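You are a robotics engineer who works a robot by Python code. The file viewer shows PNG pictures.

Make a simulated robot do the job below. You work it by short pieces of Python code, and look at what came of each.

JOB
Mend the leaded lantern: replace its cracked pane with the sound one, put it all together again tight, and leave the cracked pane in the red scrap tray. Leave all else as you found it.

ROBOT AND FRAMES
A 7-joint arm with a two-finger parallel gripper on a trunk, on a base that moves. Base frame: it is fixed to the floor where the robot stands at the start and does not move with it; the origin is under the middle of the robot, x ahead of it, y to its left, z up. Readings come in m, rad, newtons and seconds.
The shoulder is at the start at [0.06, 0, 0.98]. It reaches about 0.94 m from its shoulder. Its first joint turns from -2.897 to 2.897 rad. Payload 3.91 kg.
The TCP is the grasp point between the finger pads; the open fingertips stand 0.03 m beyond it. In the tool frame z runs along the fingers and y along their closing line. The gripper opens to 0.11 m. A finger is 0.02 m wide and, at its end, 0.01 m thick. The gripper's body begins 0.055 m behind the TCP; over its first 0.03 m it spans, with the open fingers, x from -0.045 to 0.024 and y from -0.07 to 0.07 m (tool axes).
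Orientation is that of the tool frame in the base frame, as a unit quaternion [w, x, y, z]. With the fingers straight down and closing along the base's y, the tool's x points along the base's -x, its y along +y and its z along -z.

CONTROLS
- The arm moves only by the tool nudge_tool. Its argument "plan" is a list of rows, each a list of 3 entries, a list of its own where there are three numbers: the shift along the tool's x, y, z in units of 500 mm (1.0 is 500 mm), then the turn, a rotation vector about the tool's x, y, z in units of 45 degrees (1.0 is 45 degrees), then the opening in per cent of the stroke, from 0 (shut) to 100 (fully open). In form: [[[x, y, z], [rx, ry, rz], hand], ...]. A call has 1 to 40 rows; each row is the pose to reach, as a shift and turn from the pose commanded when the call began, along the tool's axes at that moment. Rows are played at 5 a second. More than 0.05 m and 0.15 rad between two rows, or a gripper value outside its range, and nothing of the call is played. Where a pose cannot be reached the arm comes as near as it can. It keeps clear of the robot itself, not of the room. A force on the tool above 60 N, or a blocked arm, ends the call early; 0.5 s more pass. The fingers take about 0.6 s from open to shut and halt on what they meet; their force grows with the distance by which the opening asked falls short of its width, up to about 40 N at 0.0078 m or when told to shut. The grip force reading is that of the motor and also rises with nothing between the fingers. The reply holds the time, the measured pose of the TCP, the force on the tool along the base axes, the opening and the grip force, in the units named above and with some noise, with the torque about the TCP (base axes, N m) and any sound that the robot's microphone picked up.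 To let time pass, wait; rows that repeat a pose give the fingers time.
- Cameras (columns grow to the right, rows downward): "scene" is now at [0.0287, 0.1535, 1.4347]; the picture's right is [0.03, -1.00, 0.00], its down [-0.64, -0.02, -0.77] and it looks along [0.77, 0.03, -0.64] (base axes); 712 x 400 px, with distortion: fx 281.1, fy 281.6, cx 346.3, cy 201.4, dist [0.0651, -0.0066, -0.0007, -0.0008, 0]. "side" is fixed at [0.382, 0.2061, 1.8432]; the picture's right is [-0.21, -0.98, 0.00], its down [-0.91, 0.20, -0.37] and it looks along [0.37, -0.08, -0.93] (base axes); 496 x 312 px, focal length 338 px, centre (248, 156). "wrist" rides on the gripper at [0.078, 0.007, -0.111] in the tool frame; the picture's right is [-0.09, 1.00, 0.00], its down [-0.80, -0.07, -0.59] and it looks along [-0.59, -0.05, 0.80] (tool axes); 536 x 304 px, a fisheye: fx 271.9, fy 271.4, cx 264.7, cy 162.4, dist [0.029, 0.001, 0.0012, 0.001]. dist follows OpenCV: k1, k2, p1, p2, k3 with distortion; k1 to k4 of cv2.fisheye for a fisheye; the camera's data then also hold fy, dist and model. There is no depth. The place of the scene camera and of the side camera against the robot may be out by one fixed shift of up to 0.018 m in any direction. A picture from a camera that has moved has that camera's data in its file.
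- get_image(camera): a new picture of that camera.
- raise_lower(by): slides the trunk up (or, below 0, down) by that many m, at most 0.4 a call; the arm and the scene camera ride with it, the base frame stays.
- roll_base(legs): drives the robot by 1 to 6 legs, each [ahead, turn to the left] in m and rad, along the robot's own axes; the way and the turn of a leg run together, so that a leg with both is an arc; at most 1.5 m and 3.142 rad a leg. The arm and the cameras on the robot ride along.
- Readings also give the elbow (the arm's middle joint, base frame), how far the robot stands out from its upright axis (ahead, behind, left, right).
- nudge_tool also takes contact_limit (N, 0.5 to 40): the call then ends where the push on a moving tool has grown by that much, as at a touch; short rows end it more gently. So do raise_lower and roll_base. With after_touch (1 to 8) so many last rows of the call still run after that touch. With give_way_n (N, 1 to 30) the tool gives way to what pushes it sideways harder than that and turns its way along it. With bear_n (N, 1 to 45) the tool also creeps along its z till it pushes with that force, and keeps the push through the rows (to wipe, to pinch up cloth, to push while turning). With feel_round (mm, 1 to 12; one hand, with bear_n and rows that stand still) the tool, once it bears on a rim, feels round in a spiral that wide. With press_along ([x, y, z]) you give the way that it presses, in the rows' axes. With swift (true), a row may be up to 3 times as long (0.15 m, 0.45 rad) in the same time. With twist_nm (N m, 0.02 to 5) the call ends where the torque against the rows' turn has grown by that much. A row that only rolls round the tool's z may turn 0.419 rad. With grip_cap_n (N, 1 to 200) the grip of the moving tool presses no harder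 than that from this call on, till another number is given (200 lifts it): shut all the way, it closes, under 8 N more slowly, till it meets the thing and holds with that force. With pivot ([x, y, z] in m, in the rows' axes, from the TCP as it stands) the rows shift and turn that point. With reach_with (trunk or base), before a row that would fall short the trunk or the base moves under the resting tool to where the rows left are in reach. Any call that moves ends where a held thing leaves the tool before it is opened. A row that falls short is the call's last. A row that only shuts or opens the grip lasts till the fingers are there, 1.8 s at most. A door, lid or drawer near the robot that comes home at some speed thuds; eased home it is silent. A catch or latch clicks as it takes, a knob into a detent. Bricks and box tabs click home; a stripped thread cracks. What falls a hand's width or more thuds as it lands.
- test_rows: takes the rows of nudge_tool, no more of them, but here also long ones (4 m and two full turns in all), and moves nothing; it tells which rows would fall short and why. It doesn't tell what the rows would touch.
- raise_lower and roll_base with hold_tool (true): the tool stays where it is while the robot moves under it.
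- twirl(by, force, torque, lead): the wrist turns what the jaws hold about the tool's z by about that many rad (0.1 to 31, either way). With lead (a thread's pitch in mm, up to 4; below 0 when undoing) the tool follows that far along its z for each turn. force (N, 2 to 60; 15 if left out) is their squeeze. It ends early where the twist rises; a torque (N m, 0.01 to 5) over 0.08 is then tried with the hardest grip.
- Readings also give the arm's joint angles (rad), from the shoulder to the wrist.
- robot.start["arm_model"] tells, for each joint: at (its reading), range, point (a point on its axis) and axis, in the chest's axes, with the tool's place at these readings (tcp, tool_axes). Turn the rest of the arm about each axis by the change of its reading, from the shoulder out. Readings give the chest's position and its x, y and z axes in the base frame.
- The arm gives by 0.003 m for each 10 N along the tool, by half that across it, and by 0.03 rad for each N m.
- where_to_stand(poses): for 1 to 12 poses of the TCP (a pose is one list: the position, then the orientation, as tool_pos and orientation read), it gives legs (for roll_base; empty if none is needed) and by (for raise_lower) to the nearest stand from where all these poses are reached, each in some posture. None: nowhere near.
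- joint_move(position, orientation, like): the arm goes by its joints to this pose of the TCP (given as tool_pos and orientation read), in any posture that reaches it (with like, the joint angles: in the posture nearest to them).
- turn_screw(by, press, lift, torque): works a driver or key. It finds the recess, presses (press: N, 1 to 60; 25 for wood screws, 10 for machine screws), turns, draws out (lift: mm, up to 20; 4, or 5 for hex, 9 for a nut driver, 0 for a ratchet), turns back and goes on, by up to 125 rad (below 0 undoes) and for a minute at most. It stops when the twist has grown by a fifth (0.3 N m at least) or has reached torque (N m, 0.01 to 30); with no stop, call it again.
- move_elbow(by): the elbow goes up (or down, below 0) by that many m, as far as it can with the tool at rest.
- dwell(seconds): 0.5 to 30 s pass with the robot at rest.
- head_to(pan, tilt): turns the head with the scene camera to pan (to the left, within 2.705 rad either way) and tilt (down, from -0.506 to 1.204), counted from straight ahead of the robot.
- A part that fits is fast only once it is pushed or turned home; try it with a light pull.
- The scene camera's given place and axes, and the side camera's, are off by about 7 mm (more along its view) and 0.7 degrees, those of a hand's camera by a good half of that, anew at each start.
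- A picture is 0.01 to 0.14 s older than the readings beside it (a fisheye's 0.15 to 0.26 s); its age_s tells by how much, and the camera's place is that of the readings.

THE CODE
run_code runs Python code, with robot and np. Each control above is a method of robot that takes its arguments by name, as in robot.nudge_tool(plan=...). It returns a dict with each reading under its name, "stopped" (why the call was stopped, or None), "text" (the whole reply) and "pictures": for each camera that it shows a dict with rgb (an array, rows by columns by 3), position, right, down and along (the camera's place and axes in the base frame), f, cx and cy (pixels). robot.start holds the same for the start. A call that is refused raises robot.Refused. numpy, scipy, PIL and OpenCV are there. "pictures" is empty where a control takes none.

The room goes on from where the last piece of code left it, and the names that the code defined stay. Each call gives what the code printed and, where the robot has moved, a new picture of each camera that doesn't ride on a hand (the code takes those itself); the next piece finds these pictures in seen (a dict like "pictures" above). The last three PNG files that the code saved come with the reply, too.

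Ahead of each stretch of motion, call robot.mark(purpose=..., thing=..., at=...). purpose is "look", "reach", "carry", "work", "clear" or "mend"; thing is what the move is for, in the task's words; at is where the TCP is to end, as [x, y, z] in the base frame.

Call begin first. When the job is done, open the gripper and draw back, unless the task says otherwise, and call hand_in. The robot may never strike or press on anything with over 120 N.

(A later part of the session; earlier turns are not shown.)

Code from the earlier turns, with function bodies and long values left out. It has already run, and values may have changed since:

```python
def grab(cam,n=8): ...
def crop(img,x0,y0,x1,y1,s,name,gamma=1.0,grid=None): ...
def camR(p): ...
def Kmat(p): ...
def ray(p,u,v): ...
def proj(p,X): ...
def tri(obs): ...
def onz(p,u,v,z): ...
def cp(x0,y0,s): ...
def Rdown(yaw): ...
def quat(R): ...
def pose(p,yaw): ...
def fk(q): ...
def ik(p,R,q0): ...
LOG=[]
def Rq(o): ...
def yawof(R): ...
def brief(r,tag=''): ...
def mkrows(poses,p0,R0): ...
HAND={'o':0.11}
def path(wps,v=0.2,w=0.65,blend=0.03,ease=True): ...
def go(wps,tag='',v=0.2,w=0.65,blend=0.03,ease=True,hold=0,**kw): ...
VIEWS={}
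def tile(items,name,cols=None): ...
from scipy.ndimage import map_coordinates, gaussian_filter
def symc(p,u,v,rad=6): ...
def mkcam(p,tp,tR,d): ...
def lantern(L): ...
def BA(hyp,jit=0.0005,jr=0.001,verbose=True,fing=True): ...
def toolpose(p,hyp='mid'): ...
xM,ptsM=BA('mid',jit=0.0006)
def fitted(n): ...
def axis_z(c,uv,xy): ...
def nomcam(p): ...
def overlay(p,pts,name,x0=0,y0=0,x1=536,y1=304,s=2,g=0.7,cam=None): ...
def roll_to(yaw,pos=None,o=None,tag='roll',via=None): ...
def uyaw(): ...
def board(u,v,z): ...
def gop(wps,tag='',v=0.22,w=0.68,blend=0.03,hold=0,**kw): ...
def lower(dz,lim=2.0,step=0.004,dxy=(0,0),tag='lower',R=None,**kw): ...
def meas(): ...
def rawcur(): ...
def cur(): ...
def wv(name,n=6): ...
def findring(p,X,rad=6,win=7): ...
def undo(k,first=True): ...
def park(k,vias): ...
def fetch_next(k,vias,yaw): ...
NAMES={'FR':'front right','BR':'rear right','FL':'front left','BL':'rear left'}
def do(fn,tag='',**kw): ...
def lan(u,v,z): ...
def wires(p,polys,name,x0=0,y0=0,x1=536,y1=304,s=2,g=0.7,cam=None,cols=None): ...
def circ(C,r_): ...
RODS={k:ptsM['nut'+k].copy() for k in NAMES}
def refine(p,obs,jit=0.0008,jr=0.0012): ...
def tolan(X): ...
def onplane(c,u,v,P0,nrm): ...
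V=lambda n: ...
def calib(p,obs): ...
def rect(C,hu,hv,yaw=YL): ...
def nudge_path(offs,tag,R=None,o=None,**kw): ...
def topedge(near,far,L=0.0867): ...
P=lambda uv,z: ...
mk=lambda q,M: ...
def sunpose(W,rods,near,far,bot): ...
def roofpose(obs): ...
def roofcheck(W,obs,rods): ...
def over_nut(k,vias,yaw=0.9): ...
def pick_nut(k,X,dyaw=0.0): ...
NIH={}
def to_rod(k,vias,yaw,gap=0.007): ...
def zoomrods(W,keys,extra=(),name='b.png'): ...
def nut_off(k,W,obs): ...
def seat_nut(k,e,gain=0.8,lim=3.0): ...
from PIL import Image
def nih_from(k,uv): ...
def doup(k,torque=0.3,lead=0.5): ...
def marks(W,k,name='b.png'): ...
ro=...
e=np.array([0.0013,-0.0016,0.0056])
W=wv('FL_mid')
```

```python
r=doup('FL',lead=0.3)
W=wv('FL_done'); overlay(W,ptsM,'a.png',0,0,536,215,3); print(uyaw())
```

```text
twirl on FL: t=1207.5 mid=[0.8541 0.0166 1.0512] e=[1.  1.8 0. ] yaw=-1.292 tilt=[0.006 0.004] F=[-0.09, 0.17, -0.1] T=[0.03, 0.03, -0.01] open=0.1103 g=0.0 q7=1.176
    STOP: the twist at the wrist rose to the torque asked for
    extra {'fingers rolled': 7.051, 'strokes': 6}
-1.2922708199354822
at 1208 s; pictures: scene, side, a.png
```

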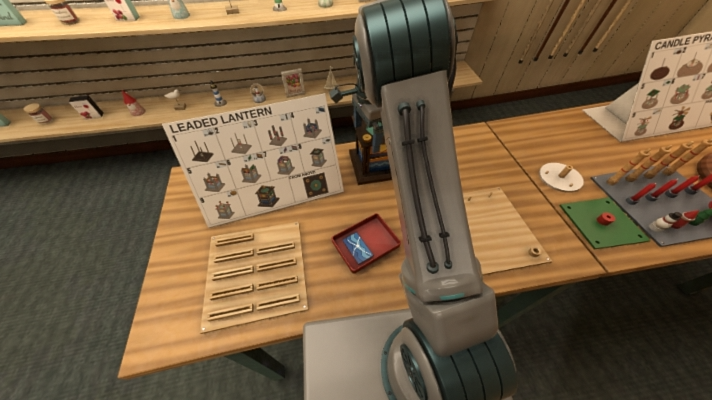

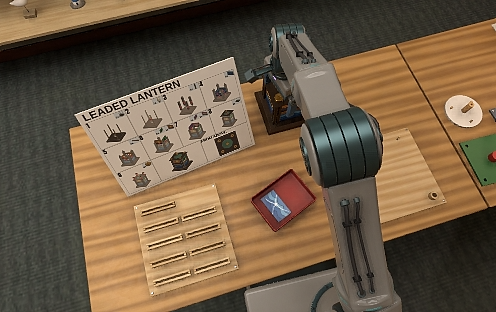

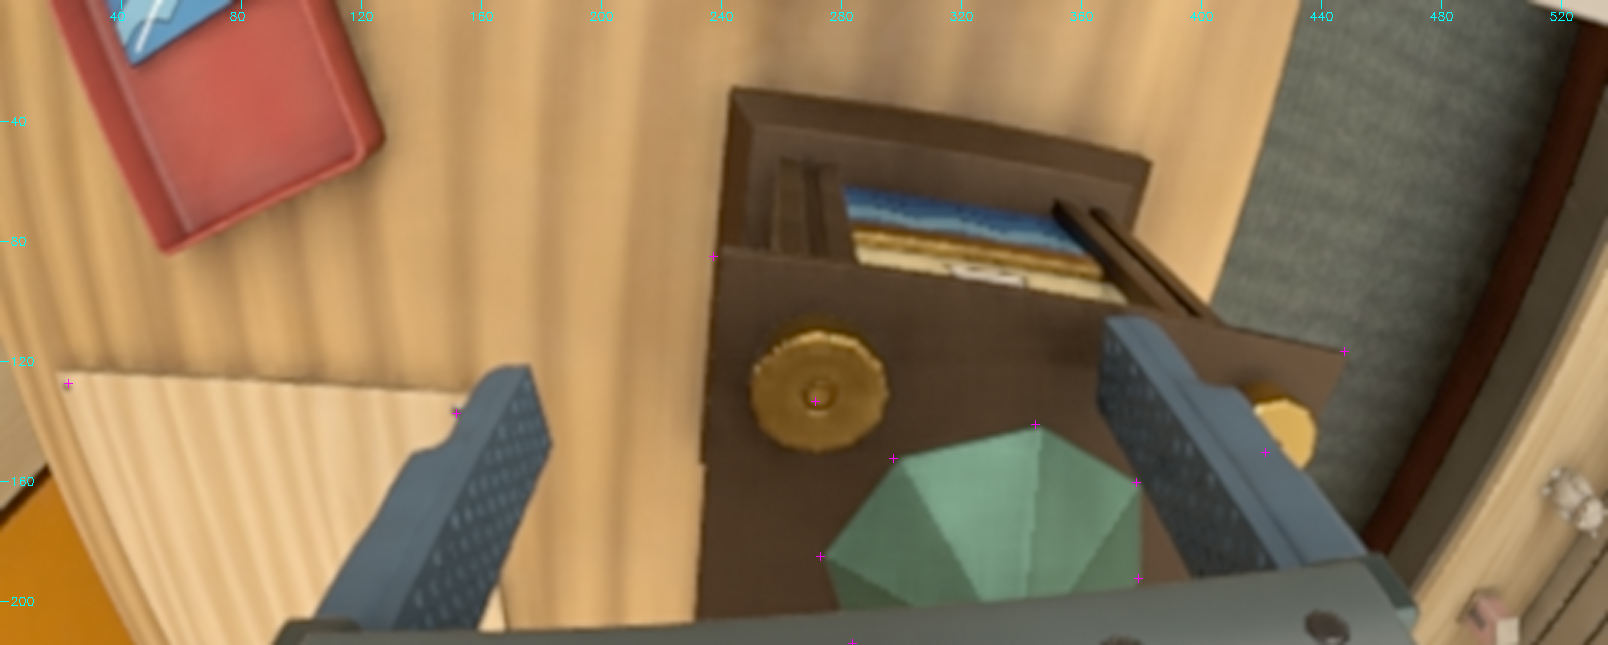

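```python
print(r['text'])
print([ (t,x.get('sound')) for t,x in LOG if any('sound' in k for k in x)])
tile([(VIEWS[k]['f32'],240,95,310,170,6,0.7) for k in ['FL_top','FL_mid','FL_done','BR_done']],'a.png')
```

```text
clock: 1207.5
tool_pos: [0.8542, 0.0172, 1.0509]
orientation: [0.001, 0.602, 0.798, 0.004]
ft_force: [-0.1, 0.7, 0.0]
mean force: [-0.09, 0.17, -0.1]
ft_torque: [0.03, 0.03, -0.01]
opening: 0.1103
gripper_force: 0.0
joint angles: [-0.202, 0.674, -0.272, 1.485, 0.204, 1.005, 1.176]
elbow: [0.5379, 0.0481, 1.4102]
trunk travel left (down, up): [-0.581, 0.029]
robot x, y, heading: [0.2174, -0.0015, 0.003]
stands out: [0.708, 0.25, 0.258, 0.258]
chest position: [0.2155, 0.0005, 1.1361]
chest axes: [[1.0, 0.0041, -0.0001], [-0.0041, 1.0, -0.0001], [0.0001, 0.0001, 1.0]]
head pan, tilt: [-0.122, 0.918]
fingers rolled: 7.051
strokes: 6
stopped: the twist at the wrist rose to the torque asked for
[]
at 1208 s; pictures: a.png
```

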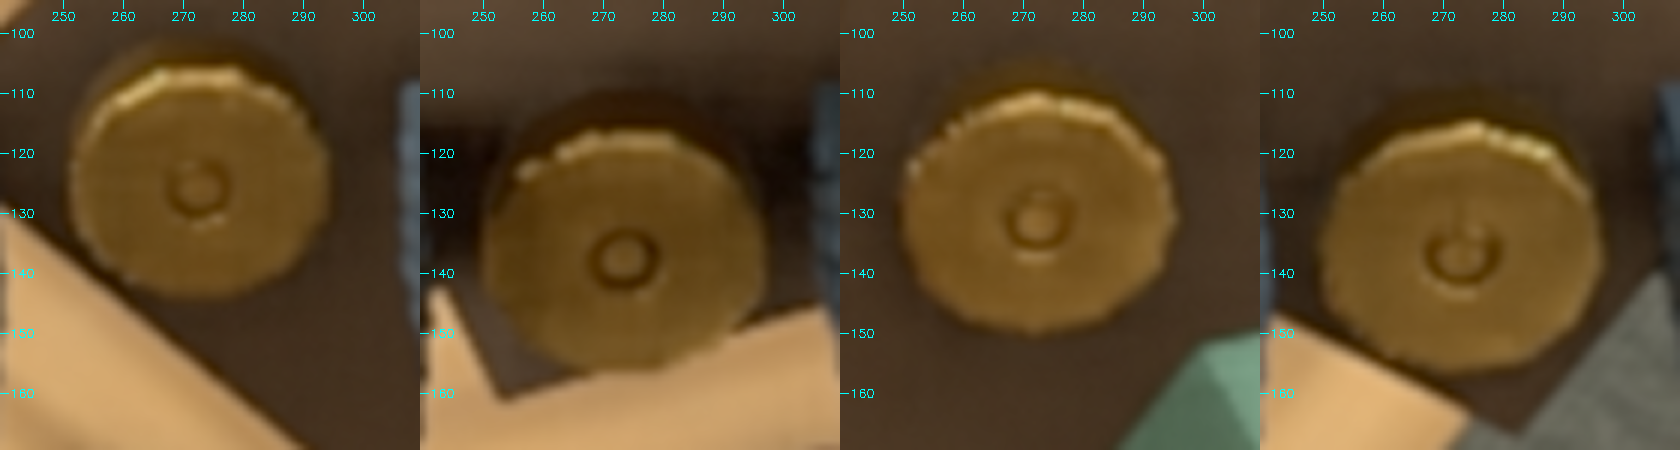

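```python
W=VIEWS['FL_done']; tp,tR=toolpose(W); uv,Xn=findring(W,RODS['FL'],win=6); print(uv,Xn,tp)
d=np.array([Xn[0]-tp[0],Xn[1]-tp[1],1.0455-tp[2]]); d[:2]*=0.9; print(d*1000)
assert np.linalg.norm(d[:2])<0.004
robot.mark(purpose='mend',thing='front left thumb nut: check that it is tight',at=[float(Xn[0]),float(Xn[1]),1.0455])
p0,R0=cur(); y=uyaw(); HAND['o']=0.11
ps=[(p0,Rdown(y+0.03),0.08),(p0,Rdown(y+0.09),0.05),(p0+d*0.2,Rdown(y+0.16),0.036),(p0+d*0.6,Rdown(y+0.23),0.034),(p0+d,Rdown(y+0.26),0.032),(p0+d,Rdown(y+0.26),0.032)]
r=do(robot.nudge_tool,'close in',plan=mkrows(ps,p0,R0)); HAND['o']=0.032
W=wv('FL_chk'); tp,tR=toolpose(W); uv,Xn=findring(W,RODS['FL'],win=6); print(uv,Xn,(tR.T@(Xn-tp))*1000)
overlay(W,ptsM,'a.png',140,60,460,200,4)
```

```text
(np.float64(272.5016755806483), np.float64(130.74281656116125)) [0.8544 0.016  1.026 ] [0.8541 0.0166 1.0512]
[ 0.2577 -0.6062 -5.7392]
close in: t=1209.2 mid=[0.8525 0.016  1.0457] e=[-1.8  0.3  0.2] yaw=-1.032 tilt=[-0.001 -0.006] F=[-0.8, -0.2, 0.2] T=[-0.03, -0.01, 0.0] open=0.0618 g=0.1 q7=0.951
(np.float64(274.25457463503125), np.float64(135.90872244505252)) [0.8537 0.0155 1.026 ] [-0.9593  0.7347 19.7096]
at 1209 s; pictures: scene, side, a.png
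```

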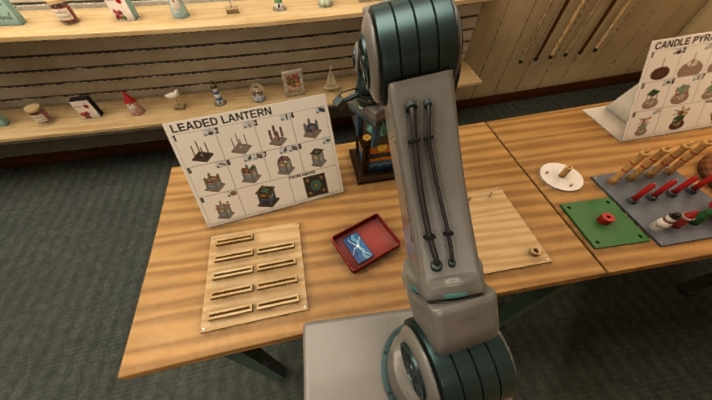

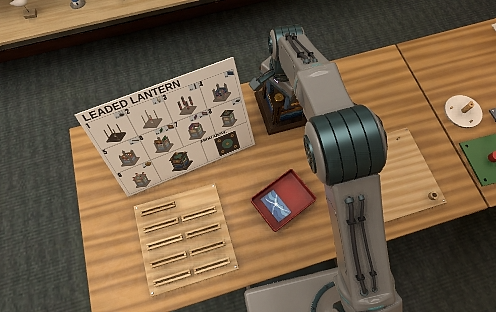

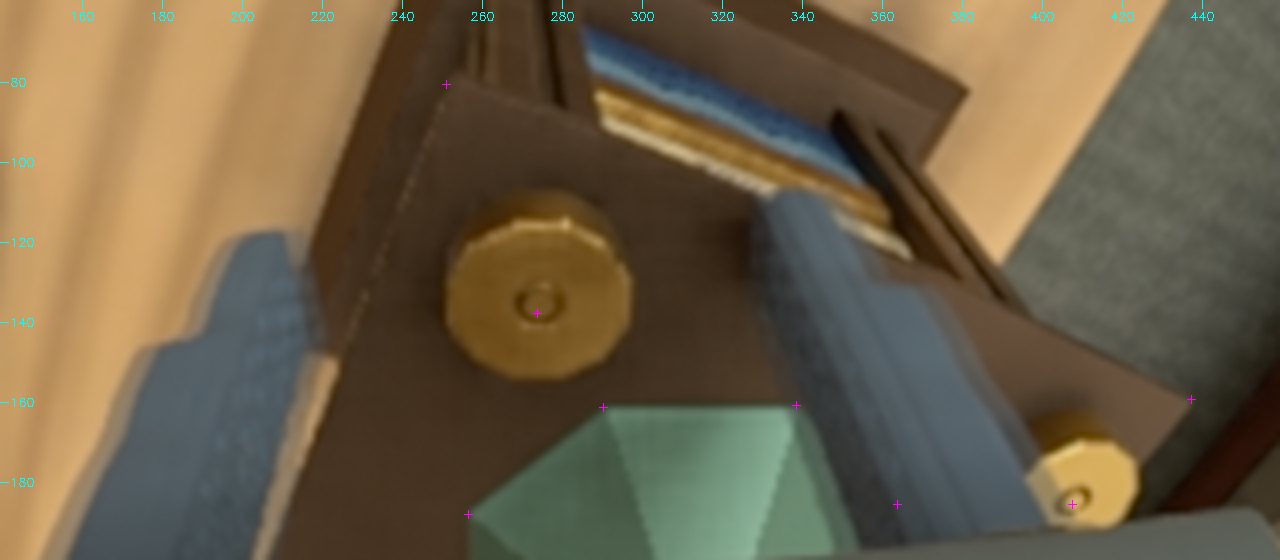

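```python
r=do(robot.nudge_tool,'grip FL',plan=[[[0,0,0],[0,0,0],0]]*3,grip_cap_n=200); HAND['o']=0
assert r['opening']<0.026 and r['gripper_force']>30
W1=wv('FL_t0'); y_a=uyaw()
r=do(robot.nudge_tool,'try FL',plan=[[[0,0,0],[0,0,0.03*i/(np.pi/4)],0] for i in range(1,21)],twist_nm=0.25)
W=wv('FL_t1'); print('turned',y_a-uyaw(), r['ft_torque'])
overlay(W,ptsM,'a.png',0,0,536,215,3)
```

```text
grip FL: t=1210.9 mid=[0.8532 0.0157 1.0452] e=[-0.4 -0.2 -0.4] yaw=-1.033 tilt=[0.001 0.001] F=[0.64, 0.81, -0.02] T=[0.07, -0.08, -0.04] open=0.0244 g=39.7 q7=0.944
try FL: t=1213.7 mid=[0.8533 0.0157 1.0456] e=[-0.2 -0.   0. ] yaw=-1.264 tilt=[-0.     0.002] F=[-0.2, -0.2, 0.5] T=[-0.03, 0.01, -0.06] open=0.0229 g=40.3 q7=1.147
    STOP: stopped in row 9: the torque grew by the amount asked; the commanded pose is now the measured one
turned 0.2312313857877244 [-0.03, 0.01, -0.06]
at 1214 s; pictures: scene, side, a.png
```

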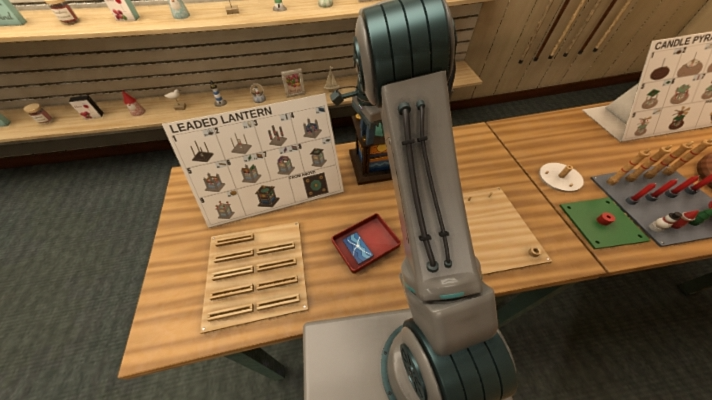

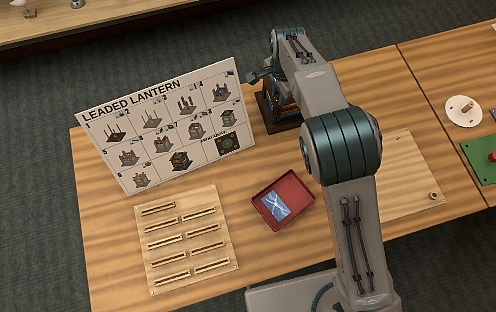

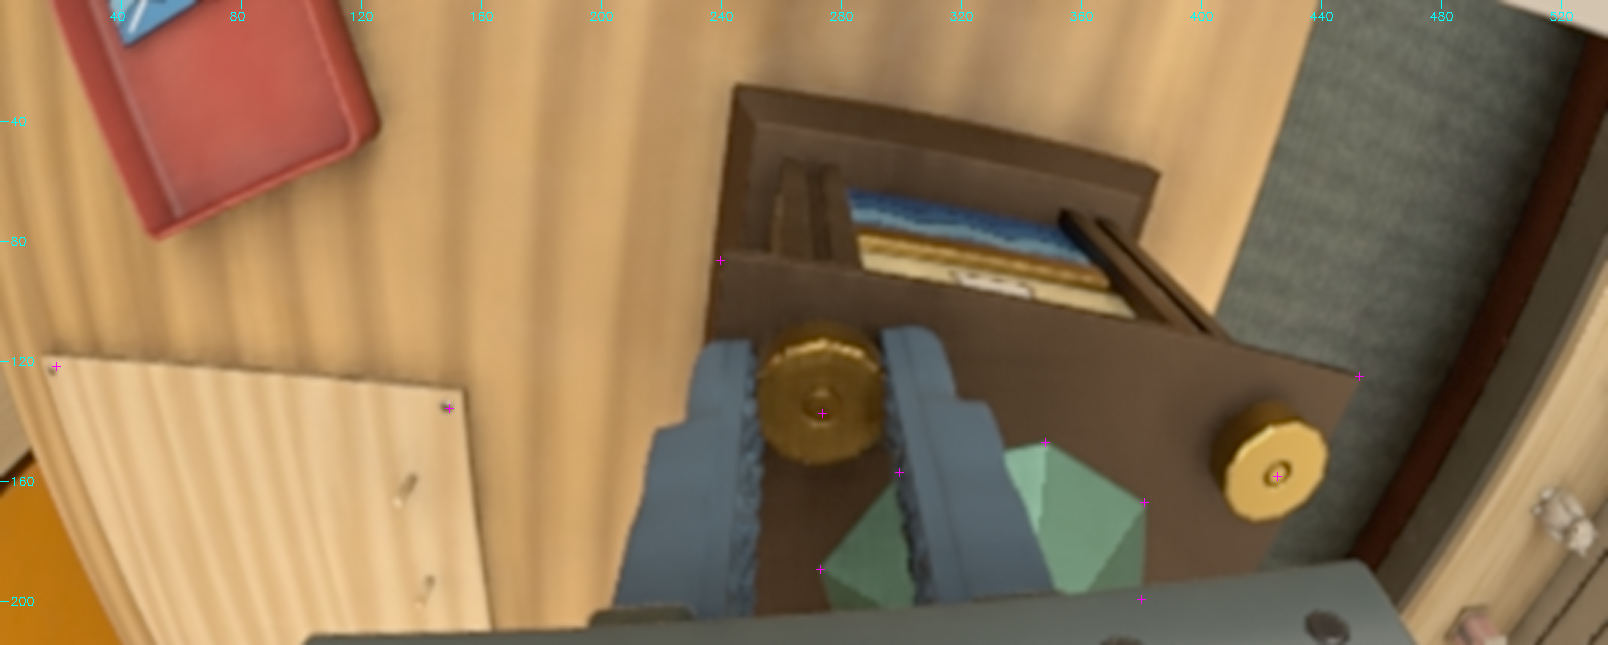

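```python
tile([(VIEWS[k]['f32'],240,95,310,170,7,0.7) for k in ['FL_t0','FL_t1']],'b.png')
END=np.array([0.70,-0.21,1.22])
robot.mark(purpose='clear',thing='mended lantern',at=[*map(float,END)])
r=do(robot.nudge_tool,'let go',plan=[[[0,0,0],[0,0,0],32]]*2); HAND['o']=0.035
assert r['opening']>0.029
p0,_=cur(); y0=uyaw()
r=gop([(p0+[0,0,0.025],y0,0.038),(p0+[-0.006,-0.003,0.065],y0+0.05,0.045),([0.78,-0.08,1.18],-0.5,0.09),(END,0.3,0.11)],'draw back',v=0.19,blend=0.02,hold=2)
S=grab('scene',8); D=grab('side',8); W=wv('final')
tile([(S['f32'],330,95,430,195,7,0.8),(D['f32'],240,50,340,150,7,0.8)],'a.png')
Image.fromarray(W['rgb']).resize((1608,912),Image.LANCZOS).save('c.png')
```

```text
let go: t=1214.5 mid=[0.8534 0.0158 1.0454] e=[-0.   0.1 -0.2] yaw=-1.262 tilt=[-0.     0.002] F=[-0.03, 0.24, -0.09] T=[-0.01, -0.02, -0.03] open=0.0351 g=0.1 q7=1.147
draw back: t=1217.9 mid=[ 0.6993 -0.212   1.219 ] e=[-0.7 -2.  -1. ] yaw=0.303 tilt=[0.005 0.006] F=[0.3, -0.21, 0.22] T=[0.0, 0.01, 0.0] open=0.11 g=0.0 q7=-0.805
at 1218 s; pictures: scene, side, b.png, a.png, c.png
```

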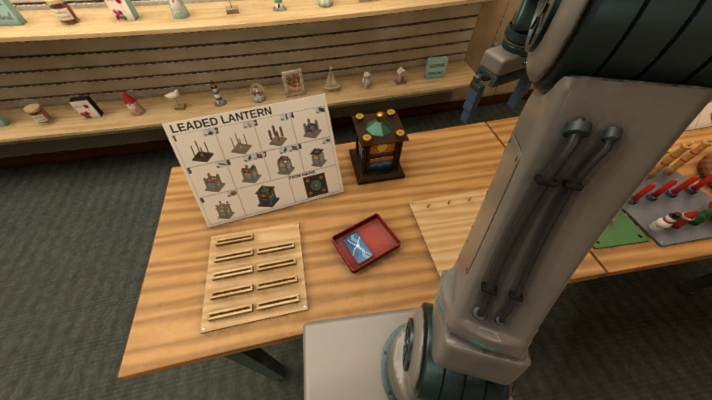

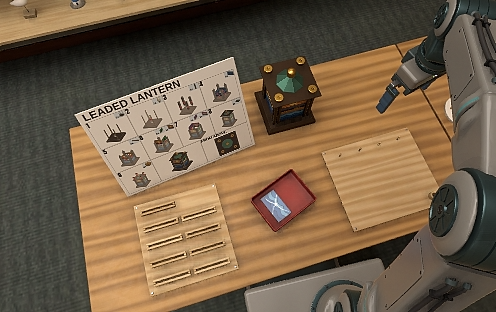

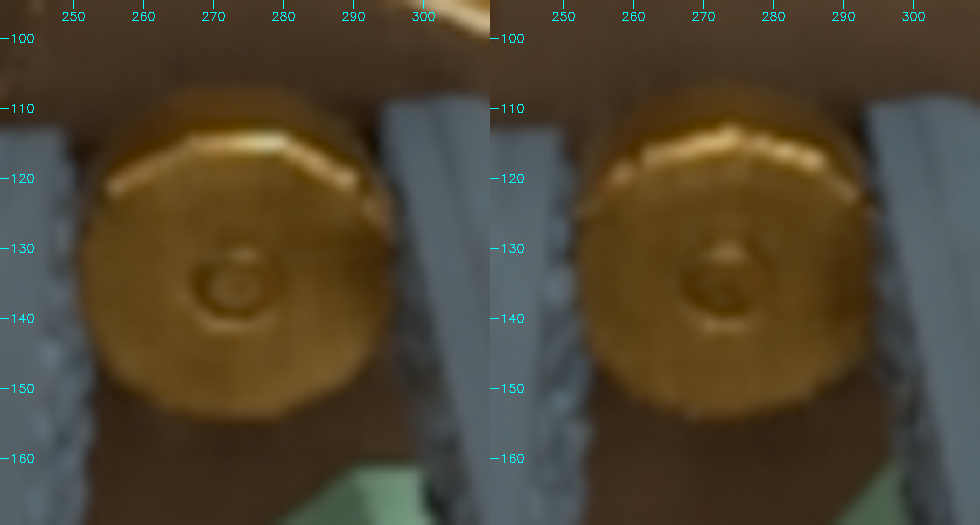

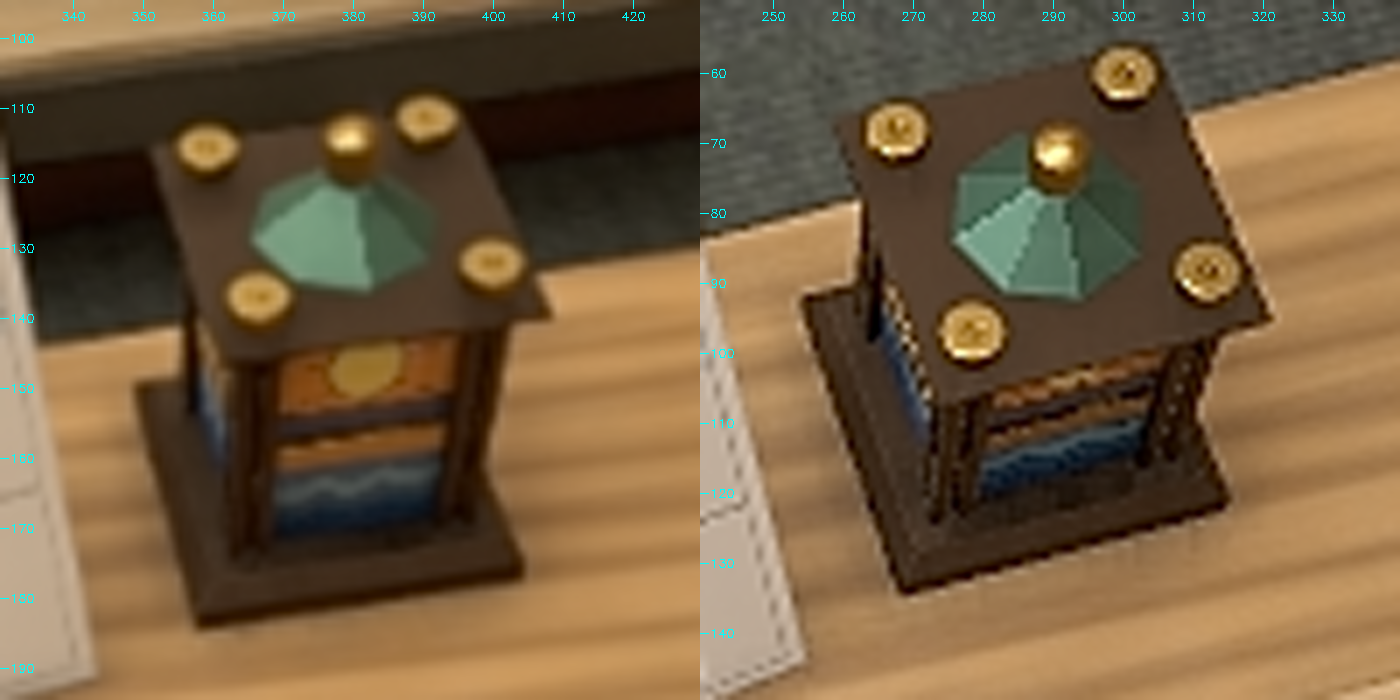

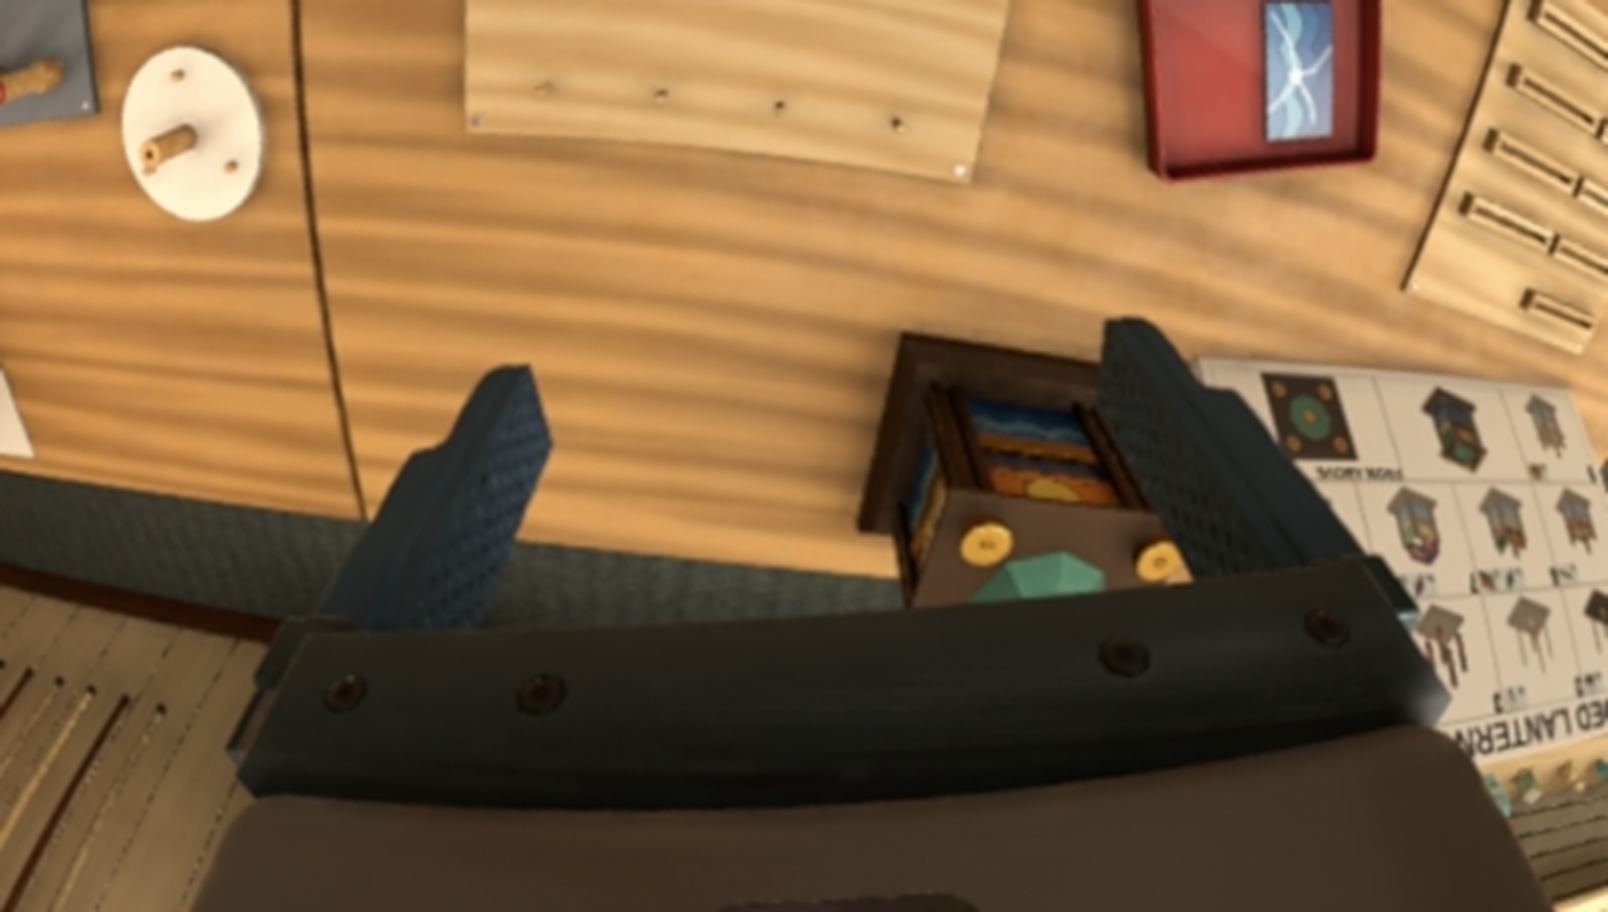

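```python
a=robot.start['pictures']['side']['rgb'].astype(np.float32); b=D['f32'].astype(np.float32)
if b.max()<=1.5: b=b*255
dd=np.clip(np.abs(gaussian_filter(a,(1,1,0))-gaussian_filter(b,(1,1,0))).max(2)*4,0,255)
out=np.concatenate([np.concatenate([a,b],1),np.concatenate([np.repeat(dd[...,None],3,2),0.5*a+0.5*b],1)],0).astype(np.uint8)
Image.fromarray(out).resize((1736,1092),Image.LANCZOS).save('a.png')
tile([(a,240,50,340,150,7,0.8),(b,240,50,340,150,7,0.8)],'b.png')
```

```text
at 1218 s; pictures: a.png, b.png
```

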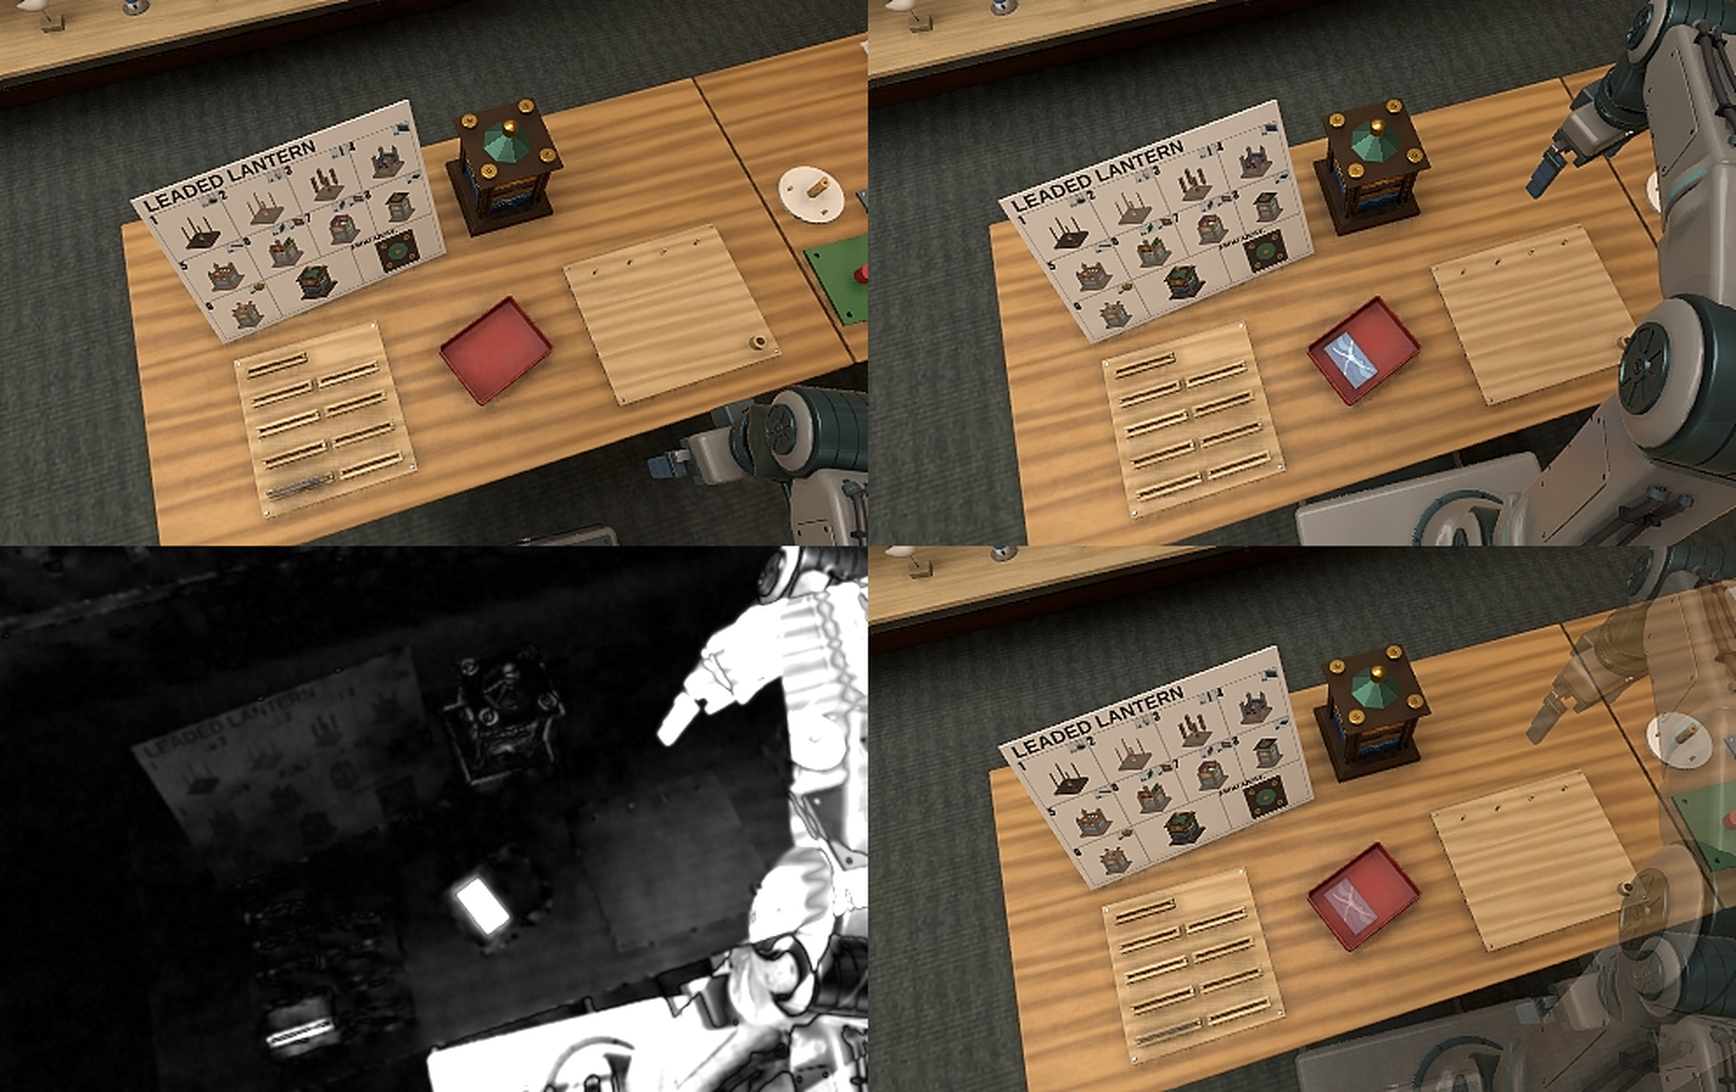

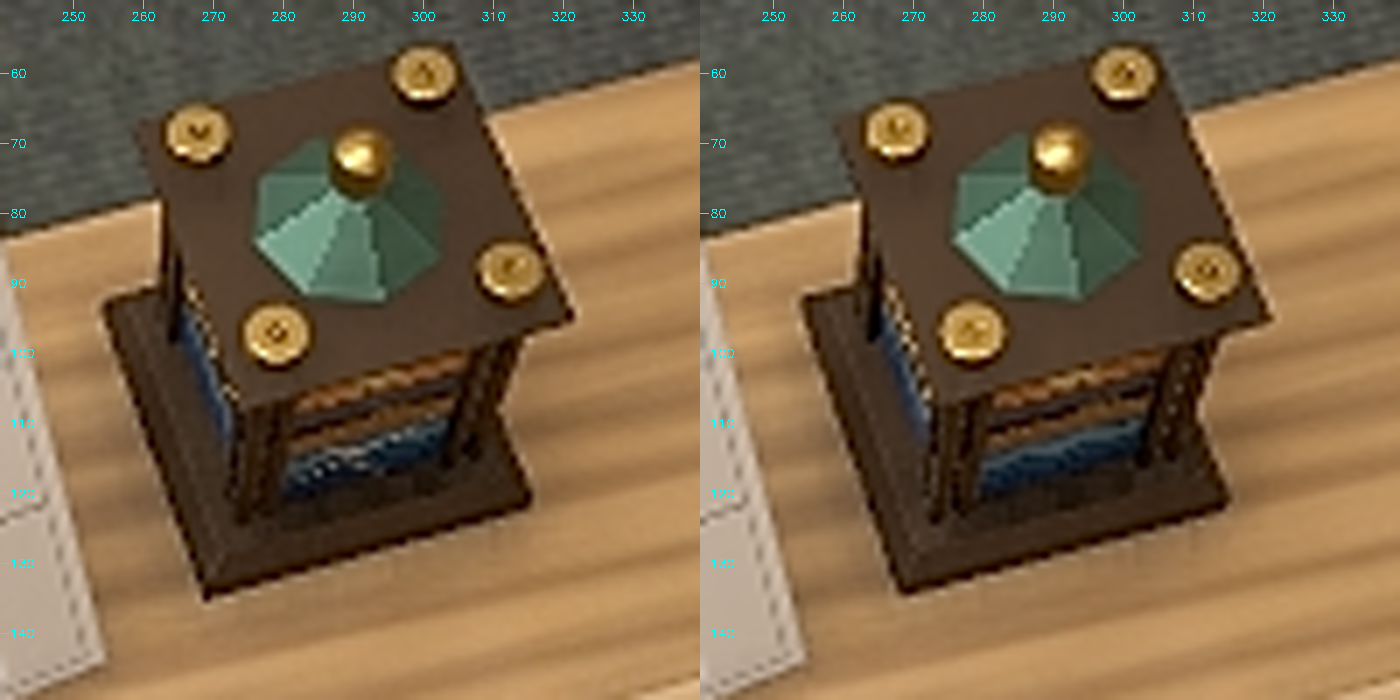

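Request:
hand_in()

```text
Handed in.
```

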